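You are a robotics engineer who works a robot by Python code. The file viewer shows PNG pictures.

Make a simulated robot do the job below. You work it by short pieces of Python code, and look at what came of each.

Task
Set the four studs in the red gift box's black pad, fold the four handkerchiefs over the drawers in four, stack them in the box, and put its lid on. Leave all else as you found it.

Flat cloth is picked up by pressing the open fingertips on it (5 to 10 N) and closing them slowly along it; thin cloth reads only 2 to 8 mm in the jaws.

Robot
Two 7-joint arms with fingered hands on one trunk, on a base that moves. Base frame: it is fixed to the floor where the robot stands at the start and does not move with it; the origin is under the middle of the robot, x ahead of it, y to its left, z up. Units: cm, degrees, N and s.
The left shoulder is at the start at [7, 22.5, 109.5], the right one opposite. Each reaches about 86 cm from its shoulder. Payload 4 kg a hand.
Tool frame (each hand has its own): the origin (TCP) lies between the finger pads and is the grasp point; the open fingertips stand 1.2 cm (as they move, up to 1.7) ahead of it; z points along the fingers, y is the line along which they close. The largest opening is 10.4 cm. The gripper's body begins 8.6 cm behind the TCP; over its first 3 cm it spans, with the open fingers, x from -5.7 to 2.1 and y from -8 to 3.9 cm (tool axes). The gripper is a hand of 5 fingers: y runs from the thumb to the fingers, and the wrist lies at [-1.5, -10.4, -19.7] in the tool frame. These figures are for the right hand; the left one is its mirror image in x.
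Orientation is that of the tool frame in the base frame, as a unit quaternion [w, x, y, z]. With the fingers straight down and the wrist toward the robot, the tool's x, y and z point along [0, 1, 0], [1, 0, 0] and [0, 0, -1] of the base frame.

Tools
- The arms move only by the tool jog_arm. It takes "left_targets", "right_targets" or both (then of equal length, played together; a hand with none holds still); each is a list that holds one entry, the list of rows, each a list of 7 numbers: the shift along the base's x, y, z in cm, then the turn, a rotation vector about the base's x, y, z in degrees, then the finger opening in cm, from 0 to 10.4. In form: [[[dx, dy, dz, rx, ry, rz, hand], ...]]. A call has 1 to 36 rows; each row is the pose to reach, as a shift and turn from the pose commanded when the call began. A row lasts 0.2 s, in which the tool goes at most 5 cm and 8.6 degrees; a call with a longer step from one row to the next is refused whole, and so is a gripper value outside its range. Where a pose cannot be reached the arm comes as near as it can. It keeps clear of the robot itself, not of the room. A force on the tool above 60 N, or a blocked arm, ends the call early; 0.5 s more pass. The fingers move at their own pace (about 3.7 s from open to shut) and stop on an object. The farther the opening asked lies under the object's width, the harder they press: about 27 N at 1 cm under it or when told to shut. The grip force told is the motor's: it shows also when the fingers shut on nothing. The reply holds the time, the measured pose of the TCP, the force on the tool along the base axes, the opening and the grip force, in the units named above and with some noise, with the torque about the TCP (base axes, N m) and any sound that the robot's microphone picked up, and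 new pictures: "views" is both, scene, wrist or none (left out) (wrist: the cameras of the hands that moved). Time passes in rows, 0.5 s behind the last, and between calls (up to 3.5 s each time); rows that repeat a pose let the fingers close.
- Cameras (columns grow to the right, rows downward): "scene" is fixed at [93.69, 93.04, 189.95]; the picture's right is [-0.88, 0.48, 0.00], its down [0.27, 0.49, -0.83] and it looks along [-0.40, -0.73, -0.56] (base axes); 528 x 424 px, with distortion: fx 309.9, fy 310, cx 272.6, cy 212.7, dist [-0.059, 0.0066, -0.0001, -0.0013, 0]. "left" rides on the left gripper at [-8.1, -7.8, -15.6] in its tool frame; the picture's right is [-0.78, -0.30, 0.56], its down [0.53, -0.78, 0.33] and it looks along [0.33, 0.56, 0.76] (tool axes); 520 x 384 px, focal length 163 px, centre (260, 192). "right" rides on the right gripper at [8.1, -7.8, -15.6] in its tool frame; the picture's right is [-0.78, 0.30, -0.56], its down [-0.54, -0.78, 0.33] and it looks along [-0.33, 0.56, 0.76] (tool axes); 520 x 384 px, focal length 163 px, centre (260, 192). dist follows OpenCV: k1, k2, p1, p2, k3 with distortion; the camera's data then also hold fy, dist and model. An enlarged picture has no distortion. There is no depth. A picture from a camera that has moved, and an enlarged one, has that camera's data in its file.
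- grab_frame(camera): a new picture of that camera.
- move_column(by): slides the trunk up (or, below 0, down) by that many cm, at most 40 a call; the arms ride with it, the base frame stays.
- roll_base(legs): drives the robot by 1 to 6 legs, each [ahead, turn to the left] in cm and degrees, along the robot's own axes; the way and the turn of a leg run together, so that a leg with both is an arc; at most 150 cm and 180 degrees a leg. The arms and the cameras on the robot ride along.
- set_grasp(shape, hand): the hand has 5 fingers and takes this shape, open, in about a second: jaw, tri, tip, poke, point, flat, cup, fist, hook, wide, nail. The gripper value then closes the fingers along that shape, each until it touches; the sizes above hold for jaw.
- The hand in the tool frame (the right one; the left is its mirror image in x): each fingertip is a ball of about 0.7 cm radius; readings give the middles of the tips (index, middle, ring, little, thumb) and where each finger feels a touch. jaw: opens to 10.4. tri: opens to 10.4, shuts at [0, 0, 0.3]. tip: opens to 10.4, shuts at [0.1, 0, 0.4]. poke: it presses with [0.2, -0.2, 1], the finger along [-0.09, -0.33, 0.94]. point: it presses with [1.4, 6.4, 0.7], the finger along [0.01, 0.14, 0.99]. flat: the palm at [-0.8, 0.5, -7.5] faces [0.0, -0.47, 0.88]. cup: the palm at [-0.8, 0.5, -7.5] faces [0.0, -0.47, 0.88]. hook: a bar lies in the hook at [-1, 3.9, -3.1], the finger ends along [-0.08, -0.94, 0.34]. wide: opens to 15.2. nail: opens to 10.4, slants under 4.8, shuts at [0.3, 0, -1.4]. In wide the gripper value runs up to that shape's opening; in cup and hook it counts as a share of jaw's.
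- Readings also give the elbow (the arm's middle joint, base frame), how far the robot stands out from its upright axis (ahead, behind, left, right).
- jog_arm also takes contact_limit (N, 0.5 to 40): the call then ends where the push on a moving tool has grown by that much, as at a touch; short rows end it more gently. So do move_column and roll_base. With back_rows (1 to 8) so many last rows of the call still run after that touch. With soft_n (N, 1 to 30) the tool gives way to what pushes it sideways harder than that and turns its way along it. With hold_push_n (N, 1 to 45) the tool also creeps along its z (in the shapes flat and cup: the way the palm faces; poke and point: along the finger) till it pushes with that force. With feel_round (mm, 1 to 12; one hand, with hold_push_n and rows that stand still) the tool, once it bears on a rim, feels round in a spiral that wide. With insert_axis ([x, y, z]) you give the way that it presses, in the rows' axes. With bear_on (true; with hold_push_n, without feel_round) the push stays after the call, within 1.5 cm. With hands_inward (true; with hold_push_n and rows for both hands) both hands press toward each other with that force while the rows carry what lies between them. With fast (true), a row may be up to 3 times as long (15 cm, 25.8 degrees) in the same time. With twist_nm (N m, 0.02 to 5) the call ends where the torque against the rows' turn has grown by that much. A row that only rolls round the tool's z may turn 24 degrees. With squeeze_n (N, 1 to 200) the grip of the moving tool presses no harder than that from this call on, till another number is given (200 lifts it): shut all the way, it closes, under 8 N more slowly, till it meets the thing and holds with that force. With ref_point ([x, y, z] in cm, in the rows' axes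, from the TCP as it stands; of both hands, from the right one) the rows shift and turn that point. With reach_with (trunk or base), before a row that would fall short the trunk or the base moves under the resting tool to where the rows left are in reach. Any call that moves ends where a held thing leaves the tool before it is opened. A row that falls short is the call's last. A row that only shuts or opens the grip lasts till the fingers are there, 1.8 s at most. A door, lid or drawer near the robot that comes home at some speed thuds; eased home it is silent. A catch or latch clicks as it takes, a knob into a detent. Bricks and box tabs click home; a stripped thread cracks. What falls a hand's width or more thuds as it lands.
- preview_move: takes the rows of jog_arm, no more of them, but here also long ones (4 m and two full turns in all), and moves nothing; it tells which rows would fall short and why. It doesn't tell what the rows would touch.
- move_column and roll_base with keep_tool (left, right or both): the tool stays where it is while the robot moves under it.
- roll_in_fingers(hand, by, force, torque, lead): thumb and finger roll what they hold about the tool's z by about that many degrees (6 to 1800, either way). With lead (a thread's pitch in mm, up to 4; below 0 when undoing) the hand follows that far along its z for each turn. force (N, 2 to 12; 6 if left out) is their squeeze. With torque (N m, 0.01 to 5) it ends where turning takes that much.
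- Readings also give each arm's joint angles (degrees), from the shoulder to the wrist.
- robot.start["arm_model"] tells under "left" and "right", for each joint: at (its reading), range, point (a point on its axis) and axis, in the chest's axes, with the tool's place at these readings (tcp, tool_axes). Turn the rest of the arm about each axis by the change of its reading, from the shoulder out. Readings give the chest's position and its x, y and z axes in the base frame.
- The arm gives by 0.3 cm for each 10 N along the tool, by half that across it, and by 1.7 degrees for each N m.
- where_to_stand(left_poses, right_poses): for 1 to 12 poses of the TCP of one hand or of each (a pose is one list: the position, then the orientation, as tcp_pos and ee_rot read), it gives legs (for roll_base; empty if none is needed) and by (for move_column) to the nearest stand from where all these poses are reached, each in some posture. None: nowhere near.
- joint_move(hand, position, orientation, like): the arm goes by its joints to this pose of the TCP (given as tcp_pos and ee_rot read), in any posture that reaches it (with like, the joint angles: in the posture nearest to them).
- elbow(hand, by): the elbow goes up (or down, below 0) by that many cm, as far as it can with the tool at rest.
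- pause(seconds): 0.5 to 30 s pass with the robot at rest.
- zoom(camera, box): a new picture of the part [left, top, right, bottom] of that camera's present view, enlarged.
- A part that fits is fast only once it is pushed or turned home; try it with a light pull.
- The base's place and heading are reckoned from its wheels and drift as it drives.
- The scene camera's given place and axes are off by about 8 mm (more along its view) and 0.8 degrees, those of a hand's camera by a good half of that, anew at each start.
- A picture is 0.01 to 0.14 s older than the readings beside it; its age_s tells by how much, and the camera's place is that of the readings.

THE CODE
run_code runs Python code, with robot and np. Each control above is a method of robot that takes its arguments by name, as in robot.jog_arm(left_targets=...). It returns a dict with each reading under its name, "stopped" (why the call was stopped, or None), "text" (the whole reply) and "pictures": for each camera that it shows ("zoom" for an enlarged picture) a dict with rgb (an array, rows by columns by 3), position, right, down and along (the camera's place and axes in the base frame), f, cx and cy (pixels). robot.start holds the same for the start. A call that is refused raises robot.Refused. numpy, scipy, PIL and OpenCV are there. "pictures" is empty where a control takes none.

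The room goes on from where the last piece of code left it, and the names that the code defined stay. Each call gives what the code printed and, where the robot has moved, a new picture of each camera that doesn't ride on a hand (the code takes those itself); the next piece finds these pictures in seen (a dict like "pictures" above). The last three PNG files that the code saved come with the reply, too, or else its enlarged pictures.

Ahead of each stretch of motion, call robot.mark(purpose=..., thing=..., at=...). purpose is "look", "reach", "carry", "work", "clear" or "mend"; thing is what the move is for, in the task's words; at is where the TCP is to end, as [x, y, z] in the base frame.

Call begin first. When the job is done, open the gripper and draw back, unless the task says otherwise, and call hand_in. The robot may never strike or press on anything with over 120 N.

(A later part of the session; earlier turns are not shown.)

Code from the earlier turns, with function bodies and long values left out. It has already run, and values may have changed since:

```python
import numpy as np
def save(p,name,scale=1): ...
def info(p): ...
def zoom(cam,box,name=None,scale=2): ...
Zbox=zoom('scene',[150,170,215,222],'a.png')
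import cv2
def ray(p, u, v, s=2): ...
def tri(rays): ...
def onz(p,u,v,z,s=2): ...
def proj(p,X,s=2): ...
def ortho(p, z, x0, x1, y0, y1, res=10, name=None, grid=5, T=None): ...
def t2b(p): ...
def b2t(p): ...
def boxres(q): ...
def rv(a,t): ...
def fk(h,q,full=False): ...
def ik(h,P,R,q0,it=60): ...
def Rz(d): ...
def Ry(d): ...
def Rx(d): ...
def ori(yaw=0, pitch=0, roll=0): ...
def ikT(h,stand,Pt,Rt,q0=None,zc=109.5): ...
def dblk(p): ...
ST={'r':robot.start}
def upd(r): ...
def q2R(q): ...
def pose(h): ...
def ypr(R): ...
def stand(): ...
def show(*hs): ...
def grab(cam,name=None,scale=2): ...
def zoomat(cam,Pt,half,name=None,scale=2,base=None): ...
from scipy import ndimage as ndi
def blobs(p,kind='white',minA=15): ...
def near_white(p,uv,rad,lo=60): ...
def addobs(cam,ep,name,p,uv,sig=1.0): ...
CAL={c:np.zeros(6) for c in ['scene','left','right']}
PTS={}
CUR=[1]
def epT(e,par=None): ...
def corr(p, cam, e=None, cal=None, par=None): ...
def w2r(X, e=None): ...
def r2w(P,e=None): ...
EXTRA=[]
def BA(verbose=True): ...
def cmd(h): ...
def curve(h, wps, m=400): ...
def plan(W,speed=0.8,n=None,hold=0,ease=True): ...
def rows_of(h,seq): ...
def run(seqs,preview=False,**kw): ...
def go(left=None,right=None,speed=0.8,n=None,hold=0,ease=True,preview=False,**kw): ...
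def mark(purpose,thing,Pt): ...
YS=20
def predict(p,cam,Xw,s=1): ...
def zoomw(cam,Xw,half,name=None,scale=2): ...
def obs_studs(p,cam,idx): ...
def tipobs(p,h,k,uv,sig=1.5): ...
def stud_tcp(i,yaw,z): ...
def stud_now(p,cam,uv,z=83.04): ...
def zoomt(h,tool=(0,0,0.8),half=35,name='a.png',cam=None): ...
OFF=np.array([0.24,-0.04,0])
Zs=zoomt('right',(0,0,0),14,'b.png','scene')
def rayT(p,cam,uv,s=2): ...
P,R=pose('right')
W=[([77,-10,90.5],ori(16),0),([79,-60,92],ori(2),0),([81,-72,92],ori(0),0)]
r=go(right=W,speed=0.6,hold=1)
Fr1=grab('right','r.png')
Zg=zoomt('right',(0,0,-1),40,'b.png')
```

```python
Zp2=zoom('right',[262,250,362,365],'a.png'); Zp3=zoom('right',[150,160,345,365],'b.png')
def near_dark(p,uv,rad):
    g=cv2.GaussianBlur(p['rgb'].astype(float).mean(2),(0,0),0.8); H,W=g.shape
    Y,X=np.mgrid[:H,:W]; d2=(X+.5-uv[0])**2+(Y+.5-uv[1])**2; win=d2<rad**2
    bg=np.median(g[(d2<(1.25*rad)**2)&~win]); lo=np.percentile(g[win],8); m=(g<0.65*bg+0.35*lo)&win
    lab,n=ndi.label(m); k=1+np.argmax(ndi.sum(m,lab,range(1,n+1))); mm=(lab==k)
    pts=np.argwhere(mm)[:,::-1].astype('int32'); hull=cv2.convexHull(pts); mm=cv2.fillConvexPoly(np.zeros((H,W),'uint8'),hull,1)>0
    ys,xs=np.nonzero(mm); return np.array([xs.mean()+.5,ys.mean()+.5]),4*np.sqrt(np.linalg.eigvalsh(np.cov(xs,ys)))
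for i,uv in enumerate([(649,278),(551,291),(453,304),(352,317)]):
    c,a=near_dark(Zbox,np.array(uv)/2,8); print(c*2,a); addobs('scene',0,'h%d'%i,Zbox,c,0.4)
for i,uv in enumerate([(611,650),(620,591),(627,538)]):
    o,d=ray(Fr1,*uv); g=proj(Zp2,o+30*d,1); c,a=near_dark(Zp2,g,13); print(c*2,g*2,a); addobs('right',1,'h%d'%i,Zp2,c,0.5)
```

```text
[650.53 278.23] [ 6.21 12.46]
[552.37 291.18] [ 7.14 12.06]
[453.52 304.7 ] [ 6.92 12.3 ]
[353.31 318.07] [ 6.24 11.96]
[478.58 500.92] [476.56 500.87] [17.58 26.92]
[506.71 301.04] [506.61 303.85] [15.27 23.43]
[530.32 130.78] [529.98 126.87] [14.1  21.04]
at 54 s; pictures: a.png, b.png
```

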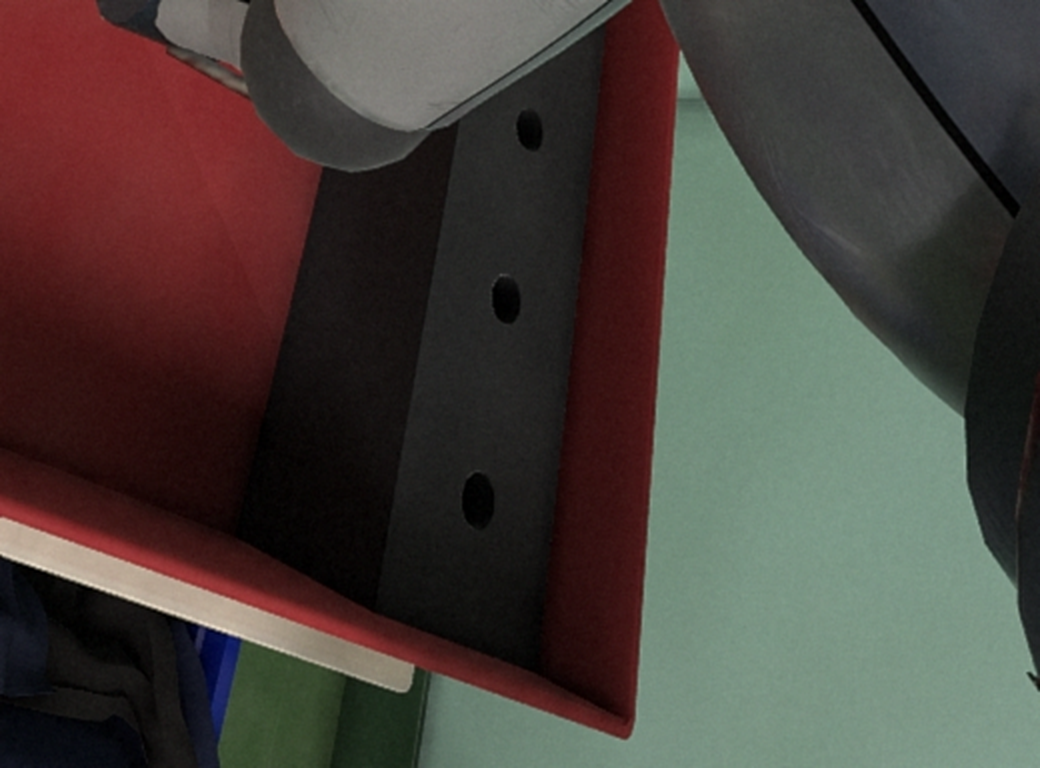

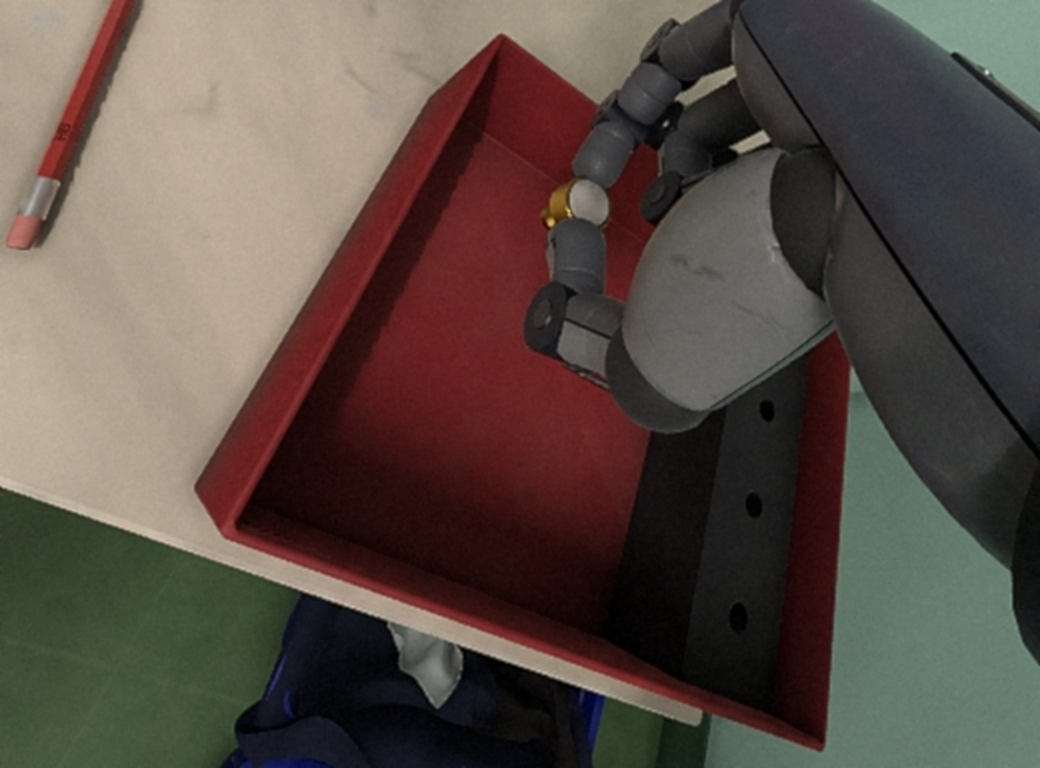

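```python
for n,a,b in [('t00',(224,537),(752,464)),('t10',(502,33),(282,533)),('t01',(823,752),(705,194)),('bb00',(195,488),(776,619)),('bb10',(428,100),(316,689)),('tc',(699,726),(760,322))]:
    addobs('right',1,n,Zp3,np.array(a)/2,1.0); addobs('scene',0,n,Zbox,np.array(b)/2,0.8)
PTS['h3']=t2b([86.1,-84.3,85.3])
EXTRA.append(lambda cal,ep,pt:list((pt['h0']-2*pt['h1']+pt['h2'])/.01)+list((pt['h1']-2*pt['h2']+pt['h3'])/.01)+[(pt['h0'][2]-pt['h3'][2])/.01,(np.linalg.norm(pt['h0']-pt['h3'])-12)/.1]
   +[(pt[n][2]-pt['t00'][2])/.02 for n in('t10','t01')]+[(pt[n][2]-pt['b4'][2])/.06 for n in('bb00','bb10','tc')]+list((pt['t00']-pt['bb00'])[:2]/.03)+list((pt['t10']-pt['bb10'])[:2]/.03))
_=BA()
qn=ST['r']['right_joint angles']
for i in range(4):
    h=w2r(PTS['h%d'%i])
    for y,pt_ in [(-20,0),(-35,0),(-60,20),(-90,20)]:
        q,e=ikT('right',stand(),h+[0,0,.3],ori(y,pt_),qn); print(i,y,pt_,q.round(),round(e,2))
```

```text
rms 0.48
scene [-0.7   0.26  0.81  0.17  0.34  0.05] [0.48 0.46 0.54 0.14 0.21 0.22]
left [-0.16  0.11  0.01  0.17 -0.19 -0.02] [0.24 0.21 0.17 0.23 0.27 0.23]
right [-0.02  0.55  0.49 -0.43 -0.19 -0.68] [0.07 0.06 0.14 0.12 0.15 0.11]
ep 1 [ 0.14 -0.37  0.19] [0.09 0.28 0.23]
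b0 [78.03 15.54 82.24] [0.09 0.1  0.08]
b1 [81.96 15.09 82.24] [0.09 0.1  0.08]
b2 [80.01 -0.79 82.24] [0.09 0.09 0.08]
b3 [76.1  -0.3  82.24] [0.09 0.09 0.08]
b4 [78.03 15.55 80.17] [0.09 0.1  0.09]
b5 [76.1  -0.3  80.17] [0.09 0.09 0.09]
bb00 [ 69.87 -64.13  80.17] [0.29 0.15 0.1 ]
bb10 [ 87.69 -64.19  80.17] [0.3  0.13 0.1 ]
h0 [ 72.49 -84.64  85.32] [0.37 0.23 0.15]
h1 [ 76.57 -84.67  85.32] [0.37 0.22 0.15]
h2 [ 80.66 -84.7   85.32] [0.37 0.21 0.15]
h3 [ 84.74 -84.73  85.32] [0.38 0.21 0.15]
s0 [79.75 13.36 83.05] [0.09 0.09 0.08]
s1 [79.25  9.38 83.05] [0.08 0.09 0.08]
s2 [78.77  5.41 83.04] [0.08 0.09 0.08]
s3 [78.28  1.43 83.04] [0.08 0.08 0.08]
t00 [ 69.86 -64.14  87.48] [0.29 0.15 0.11]
t01 [ 69.66 -87.48  87.48] [0.38 0.23 0.12]
t10 [ 87.69 -64.19  87.48] [0.3  0.13 0.11]
tc [ 68.17 -88.88  80.16] [0.39 0.24 0.11]
0 -20 0 [  86.  127.  -98.   77.  -88.   43. -170.] 2.05
0 -35 0 [  57.  125.  -94.   82.  -88.   29. -144.] 0.0
0 -60 20 [  56.  123.  -96.   99. -149.   51.  -68.] 0.0
0 -90 20 [  37.  112.  -78.   89. -127.   74.  -57.] 0.0
1 -20 0 [  87.  120.  -98.   69.  -88.   44. -170.] 2.38
1 -35 0 [  58.  118.  -91.   74.  -87.   33. -146.] 0.0
1 -60 20 [  51.  117.  -91.   92. -144.   50.  -69.] 0.0
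1 -90 20 [  38.  106.  -73.   79. -128.   77.  -63.] 0.0
2 -20 0 [  90.  112.  -99.   60.  -87.   46. -170.] 3.36
2 -35 0 [  59.  111.  -88.   65.  -86.   37. -150.] 0.0
2 -60 20 [  47.  111.  -85.   83. -140.   49.  -73.] 0.0
2 -90 20 [  44.   98.  -71.   68. -132.   79.  -70.] 0.0
3 -20 0 [  96.  103. -103.   48.  -85.   47. -170.] 5.27
3 -35 0 [  59.  103.  -84.   53.  -85.   40. -155.] 0.0
3 -60 20 [  45.  105.  -80.   74. -137.   50.  -80.] 0.0
3 -90 20 [  57.   89.  -76.   55. -138.   80.  -78.] 0.0
at 54 s; pictures: none, as the robot has not moved
```

```python
Pn,Rn=pose('right'); Po,Ro=np.array([78.56,1.04,85.48]),ori(19.8,-0.2)
def toolray(r,P,R): return R.T@(r[0]-P),R.T@r[1]
KN={}
for n,p,a,b in [('top',Zg,(532,368),(545,351)),('foot',Zg,(402,420),(561,441)),('iDIP',Zg,(570,38),(381,455)),('mDIP',Zg,(770,333),(516,229)),('mPIP',Zg,(797,90),(365,325)),('tIP',Zg,(373,738),(763,250)),('iPIP',Zp3,(657,42),(272,409))]:
    X,e=tri([toolray(rayT(p,'right',a),Pn,Rn),toolray(rayT(Zs,'scene',b),Po,Ro)]); KN[n]=X; print(n,X,e)
zoomt('right',(0,0,-2),20,'b.png','scene');
```

```text
top [ 0.27 -0.17 -1.56] [0.01 0.01]
foot [ 0.2  -0.15  0.48] [0.01 0.01]
iDIP [ 0.91  2.83 -1.56] [0.04 0.04]
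mDIP [-0.15 -0.22 -3.91] [0.05 0.05]
mPIP [-0.25  2.36 -3.27] [0.04 0.04]
tIP [ 0.94 -3.68 -2.26] [0.05 0.05]
iPIP [ 1.    4.36 -3.63] [0.02 0.02]
at 54 s; pictures: b.png
```

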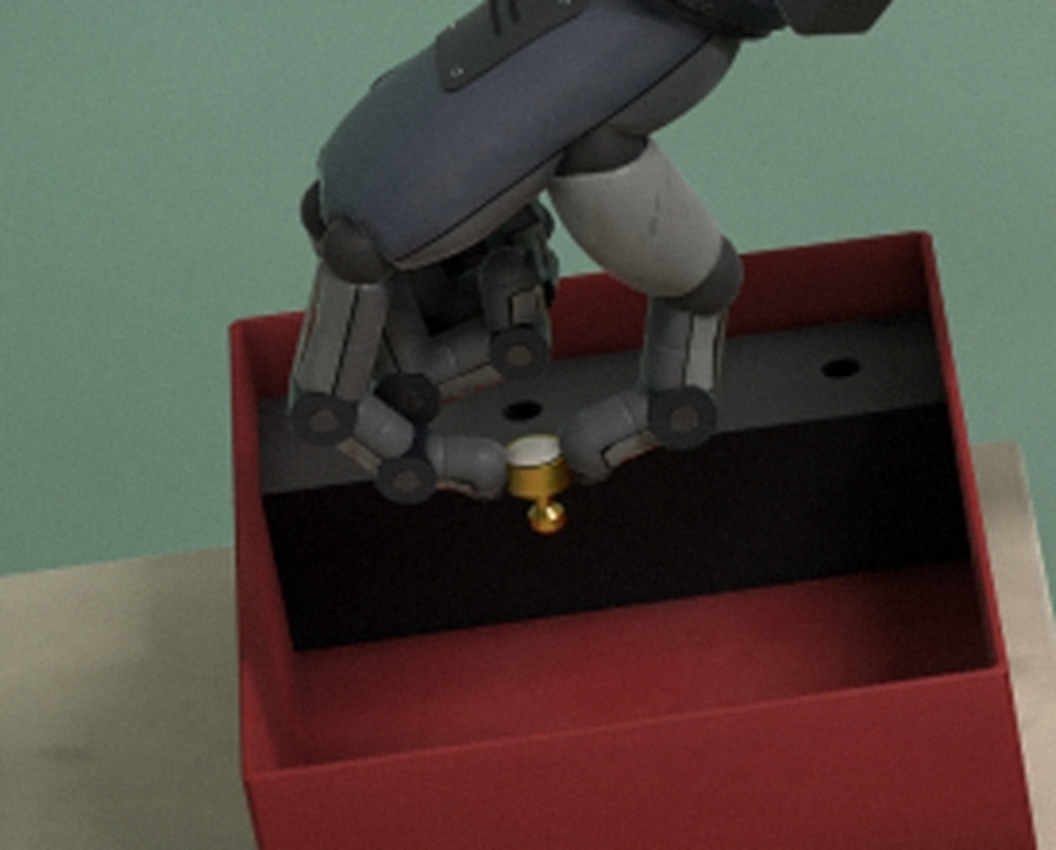

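```python
Zs2=zoomt('right',(0,0,-1),12,'b.png','scene')
def boxdist(p,lo,hi): return np.linalg.norm(np.maximum(np.maximum(lo-p,p-hi),0),axis=-1)
BX=[((69.7,-87.5,80),(87.7,-87.2,87.48)),((69.68,-87.5,80),(69.98,-64,87.48)),((87.25,-87.5,80),(87.6,-64,87.48)),((69.7,-87.5,80),(87.6,-82.2,85.32))]
def hand_pts(op=0.0):
    ch=[([(0.29,1.19+op,-1.4),(0.25,2.83+op,-1.6),(0.25,4.36+op*.7,-3.63),(0.3,2.9,-7.2)],.75),([(-.9,-.3,-5.6),(-.9,-.22,-3.91),(-1,2.36+op,-3.27+op*.5),(-1.3,2.9,-7.3)],.8),
        ([(-2.6,-.5,-4.8),(-2.7,2+op,-4.1+op*.5),(-3,2.6,-7.8)],.8),([(-3.7,-.6,-5.5),(-4.1,1.3+op,-5.2),(-4.5,2,-8.5)],.75),([(.24,-1.42-op,-1.5),(.15,-3.68-op,-2.26),(.1,-3.7,-5)],.83)]
    P=[];Rr=[]
    for c,rad in ch:
        for a,b in zip(c[:-1],c[1:]):
            for t in np.linspace(0,1,8): P.append(np.array(a)*(1-t)+np.array(b)*t); Rr.append(rad)
    return np.array(P),np.array(Rr)
BALL=np.array([0.22,-0.15,0.1])
def clear(i,R,depth,filled=()):
    h=w2r(PTS['h%d'%i]); P=h-[0,0,depth]-R@BALL; m=9
    for op in(0,.5):
        X,rad=hand_pts(op); X=X@R.T+P
        for lo,hi in BX: m=min(m,(boxdist(X,np.array(lo),np.array(hi))-rad).min())
        for j in filled:
            c=w2r(PTS['h%d'%j]); m=min(m,(boxdist(X,c-[.8,.8,0],c+[.8,.8,.8])-rad).min())
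    return m
for i in range(4):
    print('hole',i)
    for y in(-30,-45,-60,-75,-90):
        print('  ',y,[[round(clear(i,ori(y,p),d,[j for j in range(4) if j!=i]),2) for p in(0,10,20,30,40)] for d in (0,0.3)])
```

```text
hole 0
   -30 [[np.float64(-0.83), np.float64(-0.83), np.float64(-0.83), np.float64(-0.83), np.float64(-0.83)], [np.float64(-0.83), np.float64(-0.83), np.float64(-0.83), np.float64(-0.83), np.float64(-0.83)]]
   -45 [[np.float64(-0.75), np.float64(-0.83), np.float64(-0.83), np.float64(-0.83), np.float64(-0.83)], [np.float64(-0.83), np.float64(-0.83), np.float64(-0.83), np.float64(-0.83), np.float64(-0.83)]]
   -60 [[np.float64(-0.75), np.float64(-0.67), np.float64(-0.8), np.float64(-0.83), np.float64(-0.83)], [np.float64(-0.75), np.float64(-0.75), np.float64(-0.83), np.float64(-0.83), np.float64(-0.83)]]
   -75 [[np.float64(-0.75), np.float64(-0.75), np.float64(-0.2), np.float64(-0.37), np.float64(-0.74)], [np.float64(-0.75), np.float64(-0.75), np.float64(-0.47), np.float64(-0.64), np.float64(-0.83)]]
   -90 [[np.float64(-0.75), np.float64(-0.75), np.float64(-0.24), np.float64(-0.34), np.float64(-0.74)], [np.float64(-0.75), np.float64(-0.75), np.float64(-0.51), np.float64(-0.63), np.float64(-0.83)]]
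hole 1
   -30 [[np.float64(-0.12), np.float64(0.25), np.float64(0.01), np.float64(-0.8), np.float64(-0.83)], [np.float64(-0.22), np.float64(0.14), np.float64(-0.29), np.float64(-0.83), np.float64(-0.83)]]
   -45 [[np.float64(-0.75), np.float64(-0.39), np.float64(0.04), np.float64(-0.58), np.float64(-0.83)], [np.float64(-0.75), np.float64(-0.48), np.float64(-0.26), np.float64(-0.83), np.float64(-0.83)]]
   -60 [[np.float64(-0.75), np.float64(-0.69), np.float64(-0.09), np.float64(-0.44), np.float64(-0.83)], [np.float64(-0.75), np.float64(-0.75), np.float64(-0.36), np.float64(-0.7), np.float64(-0.83)]]
   -75 [[np.float64(-0.75), np.float64(-0.75), np.float64(-0.21), np.float64(-0.38), np.float64(-0.74)], [np.float64(-0.75), np.float64(-0.75), np.float64(-0.49), np.float64(-0.66), np.float64(-0.83)]]
   -90 [[np.float64(-0.75), np.float64(-0.75), np.float64(-0.26), np.float64(-0.35), np.float64(-0.74)], [np.float64(-0.75), np.float64(-0.75), np.float64(-0.52), np.float64(-0.63), np.float64(-0.83)]]
hole 2
   -30 [[np.float64(-0.15), np.float64(0.22), np.float64(0.01), np.float64(-0.8), np.float64(-0.83)], [np.float64(-0.25), np.float64(0.14), np.float64(-0.29), np.float64(-0.83), np.float64(-0.83)]]
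   -45 [[np.float64(-0.75), np.float64(-0.42), np.float64(0.04), np.float64(-0.59), np.float64(-0.83)], [np.float64(-0.75), np.float64(-0.5), np.float64(-0.26), np.float64(-0.83), np.float64(-0.83)]]
   -60 [[np.float64(-0.75), np.float64(-0.7), np.float64(-0.11), np.float64(-0.45), np.float64(-0.83)], [np.float64(-0.75), np.float64(-0.75), np.float64(-0.37), np.float64(-0.71), np.float64(-0.83)]]
   -75 [[np.float64(-0.75), np.float64(-0.75), np.float64(-0.23), np.float64(-0.39), np.float64(-0.74)], [np.float64(-0.75), np.float64(-0.75), np.float64(-0.5), np.float64(-0.67), np.float64(-0.83)]]
   -90 [[np.float64(-0.75), np.float64(-0.75), np.float64(-0.27), np.float64(-0.36), np.float64(-0.74)], [np.float64(-0.75), np.float64(-0.75), np.float64(-0.53), np.float64(-0.63), np.float64(-0.83)]]
hole 3
   -30 [[np.float64(-0.75), np.float64(-0.7), np.float64(-0.13), np.float64(-0.8), np.float64(-0.83)], [np.float64(-0.75), np.float64(-0.75), np.float64(-0.38), np.float64(-0.83), np.float64(-0.83)]]
   -45 [[np.float64(-0.75), np.float64(-0.45), np.float64(0.04), np.float64(-0.59), np.float64(-0.83)], [np.float64(-0.75), np.float64(-0.53), np.float64(-0.26), np.float64(-0.83), np.float64(-0.83)]]
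   -60 [[np.float64(-0.75), np.float64(-0.7), np.float64(-0.13), np.float64(-0.46), np.float64(-0.83)], [np.float64(-0.75), np.float64(-0.75), np.float64(-0.39), np.float64(-0.74), np.float64(-0.83)]]
   -75 [[np.float64(-0.75), np.float64(-0.75), np.float64(-0.24), np.float64(-0.39), np.float64(-0.75)], [np.float64(-0.75), np.float64(-0.75), np.float64(-0.51), np.float64(-0.69), np.float64(-0.83)]]
   -90 [[np.float64(-0.75), np.float64(-0.75), np.float64(-0.29), np.float64(-0.37), np.float64(-0.74)], [np.float64(-0.75), np.float64(-0.75), np.float64(-0.53), np.float64(-0.64), np.float64(-0.83)]]
at 54 s; pictures: b.png
```

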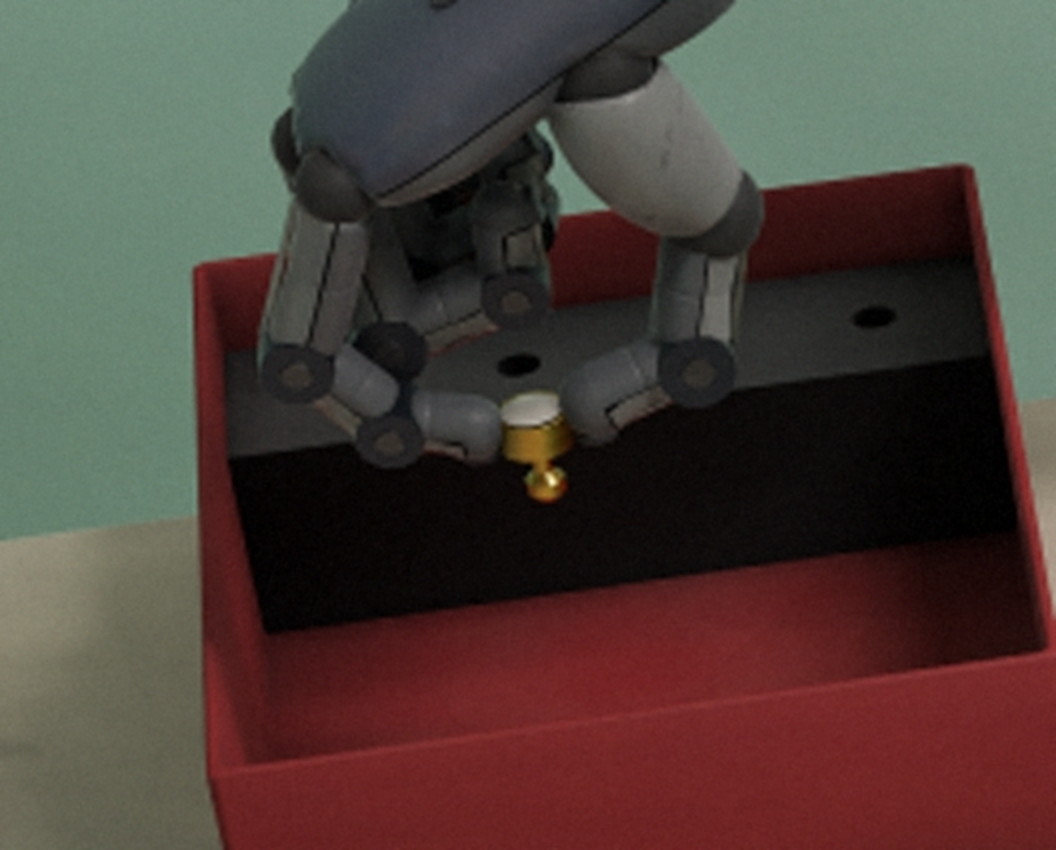

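```python
Pn,Rn=pose('right')
for n,a,b in [('ball',(409,417),(546,483)),('top',(532,368),(531,408))]:
    X,e=tri([rayT(Zg,'right',a),rayT(Zs2,'scene',b)]); print(n,Rn.T@(X-Pn),e)
import itertools
for i in range(4):
    res=[]
    for y,p,ro in itertools.product(range(-100,-24,5),range(0,31,4),range(-20,21,10)):
        R=ori(y,p,ro); d=-0.6
        while d<0.8 and clear(i,R,d+0.1,[j for j in range(4) if j!=i] if i in(1,2) else [])>0: d+=0.1
        tilt=np.degrees(np.arccos(-R[2,2])); res.append((round(d-tilt/100,2),round(d,1),y,p,ro,round(tilt)))
    res.sort(reverse=True); print(i)
    for x in res[:6]:
        q,e=ikT('right',stand(),w2r(PTS['h%d'%i]),ori(*x[2:5]),qn); print('  ',[float(k) for k in x],q.round(),round(e,1))
```

```text
ball [ 0.23 -0.18  0.28] [0.01 0.01]
top [ 0.27 -0.17 -1.6 ] [0.01 0.01]
0
   [-0.38, -0.1, -60.0, 20.0, -20.0, 28.0] [  32.  114.  -79.   93. -135.   65.  -76.] 0.0
   [-0.42, -0.2, -65.0, 20.0, -10.0, 22.0] [  38.  117.  -84.   95. -137.   61.  -68.] 0.0
   [-0.42, -0.2, -70.0, 20.0, -10.0, 22.0] [  36.  115.  -81.   93. -133.   65.  -68.] 0.0
   [-0.44, -0.2, -75.0, 24.0, 0.0, 24.0] [  41.  117.  -87.   97. -142.   65.  -54.] 0.0
   [-0.44, -0.2, -80.0, 24.0, 0.0, 24.0] [  38.  115.  -84.   95. -138.   69.  -53.] 0.0
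   [-0.44, -0.2, -85.0, 24.0, 0.0, 24.0] [  37.  113.  -81.   92. -134.   73.  -53.] 0.0
1
   [0.49, 0.6, -30.0, 4.0, -10.0, 11.0] [  38.  119.  -86.   80. -101.   24. -130.] 0.0
   [0.42, 0.5, -30.0, 8.0, 0.0, 8.0] [  46.  121.  -93.   80.  -92.   14. -138.] 0.0
   [0.36, 0.4, -25.0, 4.0, 0.0, 4.0] [  71.  121.  -97.   75.  -86.   30. -162.] 0.0
   [0.3, 0.5, -35.0, 4.0, -20.0, 20.0] [  34.  116.  -79.   82. -116.   38. -117.] 0.0
   [0.29, 0.4, -25.0, 4.0, -10.0, 11.0] [  40.  119.  -87.   80.  -95.   20. -141.] 0.0
   [0.27, 0.4, -25.0, 8.0, -10.0, 13.0] [  38.  120.  -89.   83. -113.   15. -121.] 0.0
2
   [0.49, 0.6, -30.0, 4.0, -10.0, 11.0] [  41.  112.  -81.   71.  -98.   29. -138.] 0.0
   [0.42, 0.5, -30.0, 8.0, 0.0, 8.0] [  52.  115.  -91.   72.  -89.   21. -144.] 0.0
   [0.3, 0.5, -35.0, 4.0, -20.0, 20.0] [  33.  110.  -73.   73. -113.   42. -125.] 0.0
   [0.29, 0.4, -25.0, 4.0, -10.0, 11.0] [  44.  113.  -84.   71.  -93.   27. -148.] 0.0
   [0.27, 0.4, -25.0, 8.0, -10.0, 13.0] [  36.  115.  -83.   74. -102.   19. -133.] 0.0
   [0.27, 0.4, -30.0, 8.0, -10.0, 13.0] [  38.  114.  -82.   75. -109.   24. -124.] 0.0
3
   [-0.2, -0.0, -40.0, 20.0, 0.0, 20.0] [  62.  110.  -95.   75. -141.   29.  -93.] 0.0
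   [-0.2, -0.0, -45.0, 20.0, 0.0, 20.0] [  56.  109.  -91.   75. -141.   34.  -87.] 0.0
   [-0.2, -0.0, -50.0, 20.0, 0.0, 20.0] [  51.  108.  -87.   75. -140.   39.  -83.] 0.0
   [-0.22, -0.0, -50.0, 20.0, -10.0, 22.0] [  42.  104.  -77.   73. -138.   49.  -90.] 0.0
   [-0.3, -0.1, -35.0, 20.0, 0.0, 20.0] [  67.  111.  -98.   74. -138.   24. -101.] 0.0
   [-0.3, -0.1, -55.0, 20.0, 0.0, 20.0] [  48.  106.  -83.   74. -139.   44.  -81.] 0.0
at 54 s; pictures: none, as the robot has not moved
```

```python
BALL=np.array([0.23,-0.18,0.28])
def hole_tcp(i,R,up): return w2r(PTS['h%d'%i])+[0,0,up]-R@BALL
RI=ori(-30,6,-3)
mark('carry','stud',hole_tcp(2,RI,-0.5))
W=[(hole_tcp(2,RI,5.5)+[0,6,0],ori(-24,5,-2),0),(hole_tcp(2,RI,3.0),RI,0)]
t=go(right=W+[(hole_tcp(2,RI,-.5),RI,0)],preview=True); print(t)
if t.startswith('every'):
    r=go(right=W,speed=0.55,hold=1); show('right'); print(r['right_fingertips'],r.get('right_touch'))
    Zh=zoomw('right',(PTS['h1']+PTS['h2'])/2,70,'a.png'); Zg=zoomt('right',(0,0,0.5),32,'c.png'); Zs=zoomt('right',(0,0,1),15,'b.png','scene')
```

```text
every row is in reach
right fingertips at the last pose, as now bent (base frame): [[62.1, -100.4, 86.7], [60.0, -99.8, 90.8], [58.8, -100.8, 91.6], [57.9, -101.5, 92.3], [60.1, -98.7, 86.5]]
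t 56.7 stopped None stand [ 15.04 -23.88  33.5 ] chest z 109.56
  right [ 80.73 -84.95  88.66] ypr [-29.9   6.   -3.2] w 1.11 grip 5.1 F [-1.33  0.02 -0.4 ] q [66.4, 115.6, -88.0, 70.9, -97.6, 36.4, -149.7]
[[0.29, 1.19, -1.4], [-0.93, -0.28, -5.65], [-2.44, -0.47, -6.48], [-3.69, -0.62, -6.96], [0.18, -1.52, -1.38]] [[0.21, 0.67, -1.17], None, None, None, [0.3, -0.93, -1.57]]
at 57 s; pictures: scene, a.png, c.png, b.png
```

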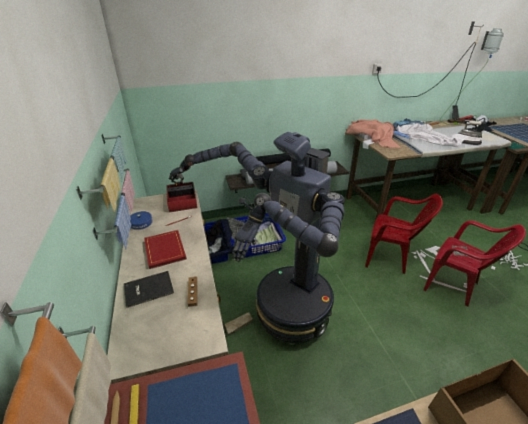

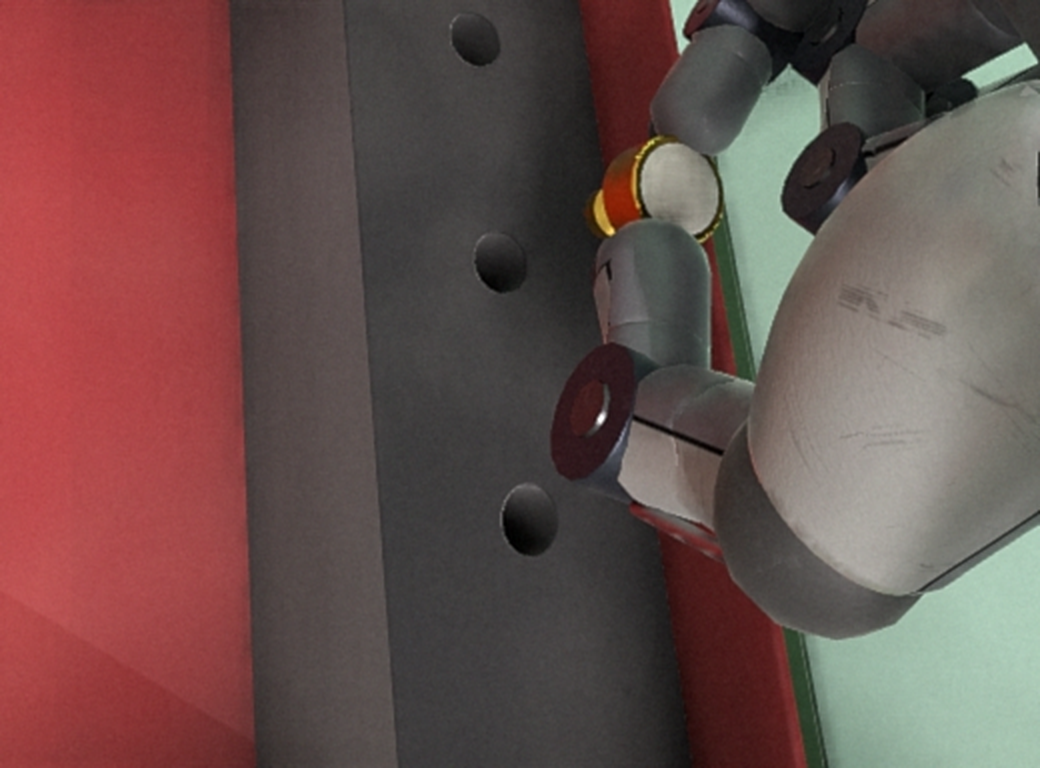

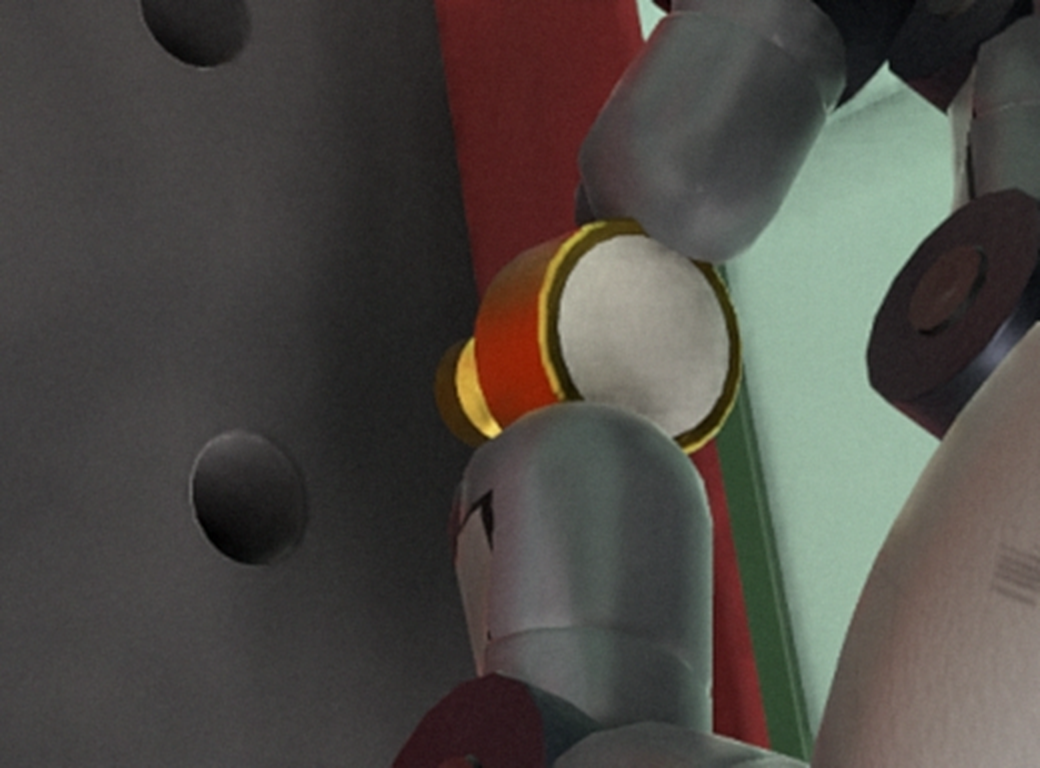

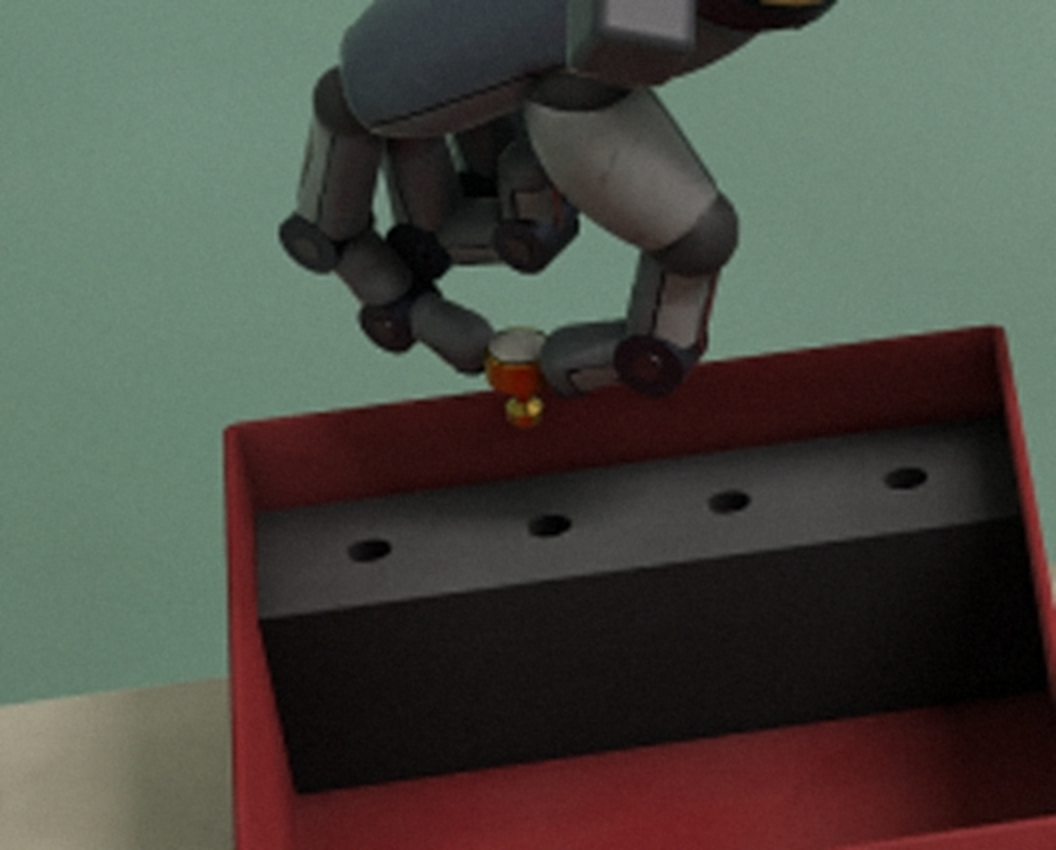

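```python
for n,uv in [('h3',(475,40)),('h2',(500,262)),('h1',(529,519))]: addobs('right',1,n,Zh,np.array(uv)/2,0.7)
addobs('right',1,'h2',Zg,np.array((248,497))/2,1.0)
for n,uv in [('h3',(369,550)),('h2',(549,525)),('h1',(729,502)),('h0',(905,478))]: addobs('scene',0,n,Zs,np.array(uv)/2,0.5)
_=BA(False); print(CAL['right'],[w2r(PTS['h%d'%i]) for i in range(4)])
Pn,Rn=pose('right')
for n,a,b in [('ball',(488,390),(524,410)),('top',(645,338),(515,345)),('hole',(248,497),(549,525))]:
    X,e=tri([rayT(Zg,'right',a),rayT(Zs,'scene',b)]); print(n,X,Rn.T@(X-Pn),e)
def onplane_tool(p,uv,zt,h='right'):
    P,R=pose(h); o,d=toolray(rayT(p,h,uv),P,R); return o+d*(zt-o[2])/d[2]
print(onplane_tool(Zg,(488,390),0.28),onplane_tool(Zg,(645,338),-1.58))
```

```text
[ 0.01  0.54  0.55 -0.45 -0.24 -0.64] [array([ 72.51, -84.57,  85.32]), array([ 76.59, -84.6 ,  85.32]), array([ 80.67, -84.63,  85.32]), array([ 84.76, -84.66,  85.32])]
ball [ 80.72 -84.56  88.44] [ 0.34 -0.23  0.18] [0.03 0.03]
top [ 80.62 -84.5   90.15] [ 0.25 -0.16 -1.53] [0.05 0.05]
hole [ 80.68 -84.6   85.36] [ 0.46 -0.57  3.24] [0.01 0.01]
[ 0.29 -0.22  0.28] [ 0.27 -0.25 -1.58]
at 57 s; pictures: none, as the robot has not moved
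```

```python
BALL=np.array([0.3,-0.22,0.25])
r=go(right=[(hole_tcp(2,RI,-0.55),RI,0)],n=9,contact_limit=5); show('right'); print(r['right_fingertips'],r.get('right_touch'))
Pn,Rn=pose('right'); print('ball',Pn+Rn@BALL)
Zg=zoomt('right',(0,0,-0.5),32,'a.png'); Zs=zoomt('right',(0,0,-1),15,'b.png','scene')
```

```text
t 58.8 stopped None stand [ 15.04 -23.88  33.5 ] chest z 109.56
  right [ 80.73 -84.99  85.12] ypr [-29.9   6.1  -3.2] w 1.11 grip 5.4 F [-0.69 -1.07  0.7 ] q [66.0, 113.6, -94.0, 69.9, -98.0, 30.6, -146.4]
[[0.29, 1.19, -1.4], [-0.93, -0.28, -5.65], [-2.44, -0.47, -6.48], [-3.69, -0.62, -6.96], [0.18, -1.52, -1.38]] [[0.21, 0.73, -1.15], None, None, None, [0.17, -0.96, -1.49]]
ball [ 80.71 -84.64  84.83]
at 59 s; pictures: scene, a.png, b.png
```

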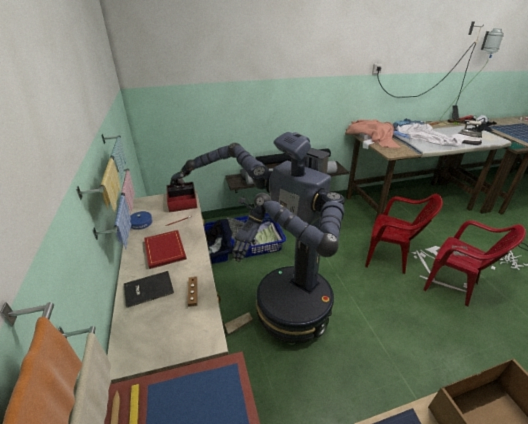

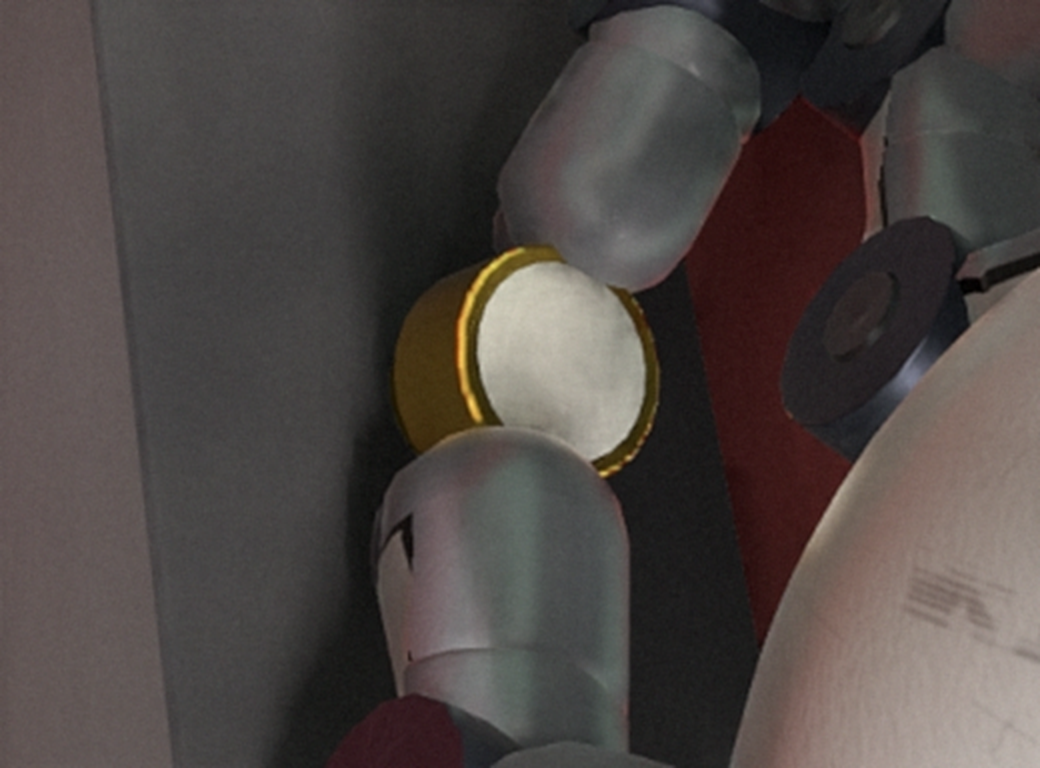

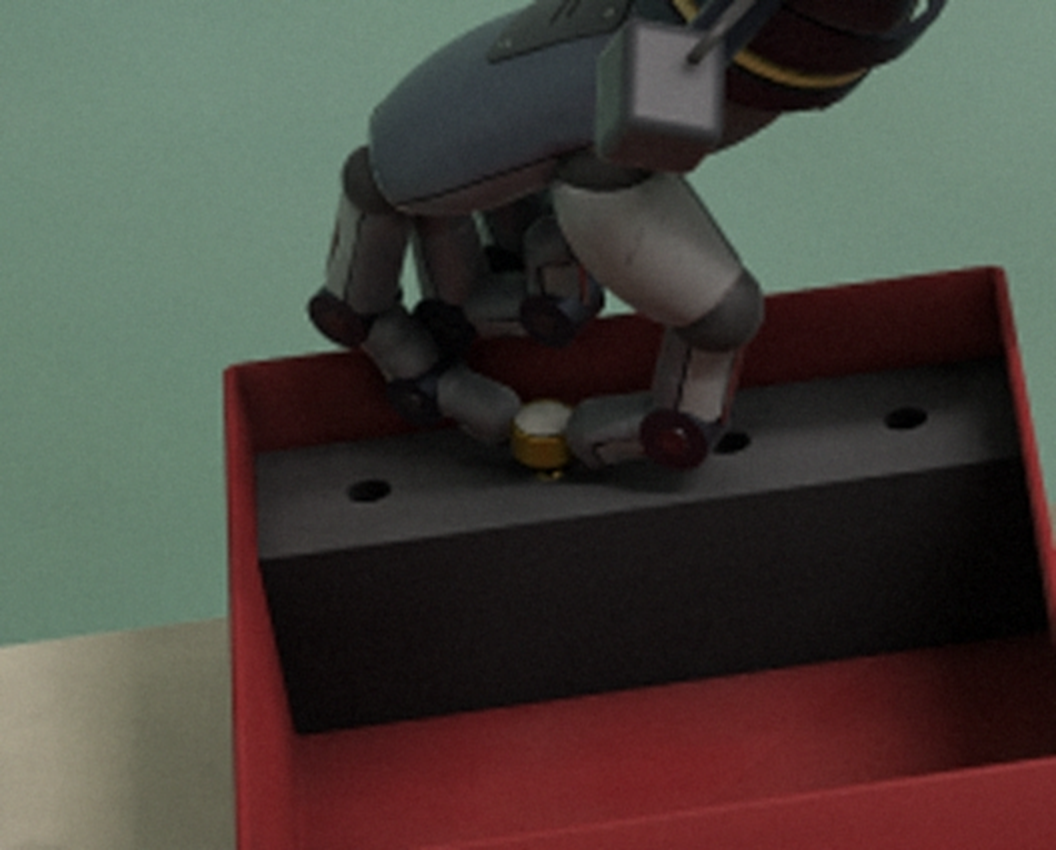

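```python
P,R,_=cmd('right')
mark('clear','stud',P+[0,1,5])
r=go(right=[(None,None,2.5)],n=1,hold=1); show('right'); print(r['text'][-200:])
r=go(right=[(P+[0,0.3,3],None,2.6),(P+[0,2,5.5],None,2.8)],n=5); show('right')
Zh=zoomw('right',PTS['h2'],45,'a.png'); Zs=zoomw('scene',PTS['h2'],15,'b.png')
```

```text
t 60.3 stopped None stand [ 15.04 -23.88  33.5 ] chest z 109.56
  right [ 80.74 -84.98  85.12] ypr [-29.9   6.1  -3.2] w 2.48 grip 0.0 F [-0.69 -1.07  0.7 ] q [66.0, 113.6, -94.0, 69.9, -98.0, 30.6, -146.4]
t x, y, heading: [9.7, -26.5, 21.4]
stands out: [60.0, 27.0, 44.0, 93.0]
chest position: [9.75, -26.38, 109.56]
chest axes: [[0.9306, 0.366, -0.0001], [-0.366, 0.9306, 0.0002], [0.0002, -0.0002, 1.0]]
t 61.8 stopped None stand [ 15.04 -23.88  33.5 ] chest z 109.55
  right [ 80.76 -82.97  90.56] ypr [-29.9   6.1  -3.2] w 2.77 grip 0.1 F [-1.31 -0.08 -0.7 ] q [64.8, 117.3, -83.6, 75.9, -101.2, 39.9, -145.2]
at 62 s; pictures: scene, a.png, b.png
```

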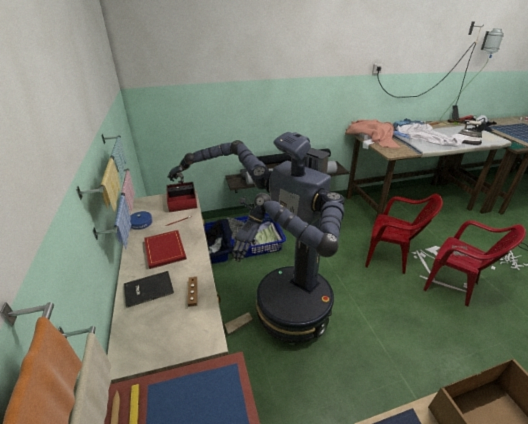

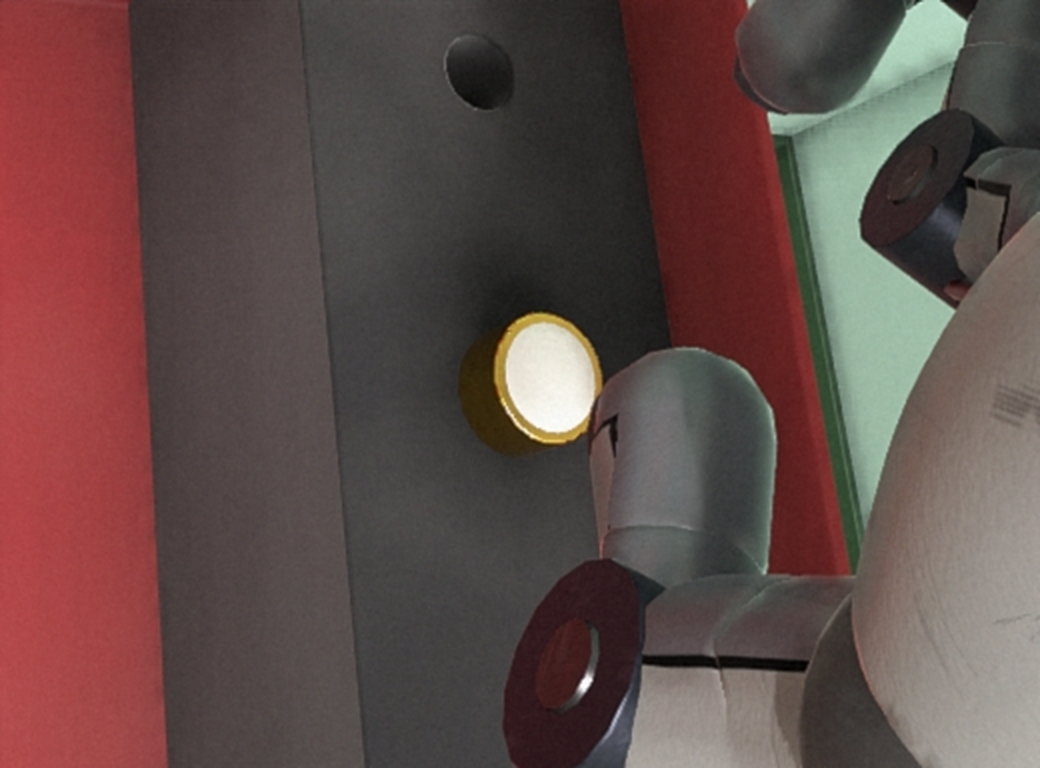

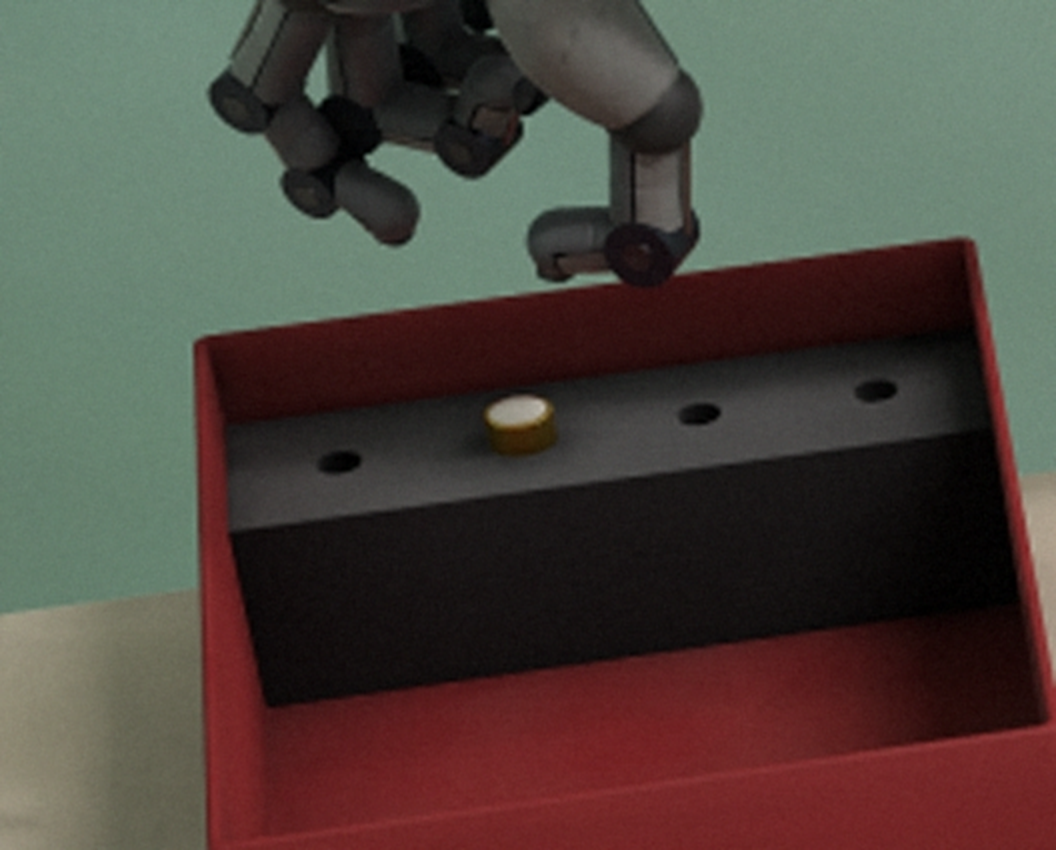

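```python
print(tri([rayT(Zh,'right',(549,377)),rayT(Zs,'scene',(519,408))]))
def find_stud(p,cam,Pt):
    X=r2w(Pt); g=predict(p,cam,X); q=corr(p,cam,CUR[0]); rad=1.15*p['f']/((X-q['position'])@q['along'])
    im=p['rgb'].astype(float); H,W=im.shape[:2]; Y,Xg=np.mgrid[:H,:W]
    sat=cv2.GaussianBlur((im.max(2)-im.min(2))/(im.max(2)+10),(0,0),0.7)
    c=g
    for k in range(3):
        win=(Xg+.5-c[0])**2+(Y+.5-c[1])**2<rad**2; m=(sat<0.3)&(im[...,2]>50)&win
        lab,n=ndi.label(m); j=1+np.argmax(ndi.sum(m,lab,range(1,n+1))); mm=ndi.binary_fill_holes(lab==j)
        ys,xs=np.nonzero(mm); c=np.array([xs.mean()+.5,ys.mean()+.5])
    o,d=rayT(p,cam,c,1); return o+d*(83.04-o[2])/d[2], mm.sum()/rad**2
Zl=zoomw('left',PTS['s1'],45,'l.png')
SP={}
for i in range(3):
    SP[i],a=find_stud(Zl,'left',w2r(PTS['s%d'%i])); print(i,SP[i],a)
def stud_tcp(s,z):
    P=s-ori(YS)@OFF; P[2]=z; return P
OFF=np.array([0.27,-0.1,0])
mark('reach','stud',stud_tcp(SP[2],81.5))
W=[([80,-68,92],ori(-18,3,-1),2.8),([78.5,-6,90],ori(17),2.8),(stud_tcp(SP[2],84.0),ori(YS),2.8)]
t=go(right=W,preview=True); print(t)
if t.startswith('every'):
    r=go(right=W,speed=0.85,hold=1); show('right')
    Zm=zoomw('right',r2w(SP[2]),45,'a.png'); print(find_stud(Zm,'right',SP[2]))
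```

```text
(array([ 80.58, -84.51,  86.18]), array([0.01, 0.01]))
0 [79.82 13.17 83.04] 1.0119417464084457
1 [79.36  9.27 83.04] 1.0668368497092107
2 [78.87  5.31 83.04] 1.1146050744660407
every row is in reach
right fingertips at the last pose, as now bent (base frame): [[80.4, -11.1, 85.4], [78.1, -12.5, 88.7], [78.0, -14.1, 89.5], [78.1, -15.3, 90.2], [76.2, -11.7, 85.5]]
t 67.1 stopped None stand [ 15.04 -23.88  33.5 ] chest z 109.5
  right [79.09  5.12 84.  ] ypr [19.8  0.1 -0.4] w 2.77 grip 0.0 F [-1.79 -1.2   0.8 ] q [73.2, 20.9, -72.4, 74.0, -141.8, 79.8, -115.5]
(array([78.88,  5.27, 83.04]), np.float64(0.8848126332178404))
at 67 s; pictures: scene, l.png, a.png
```

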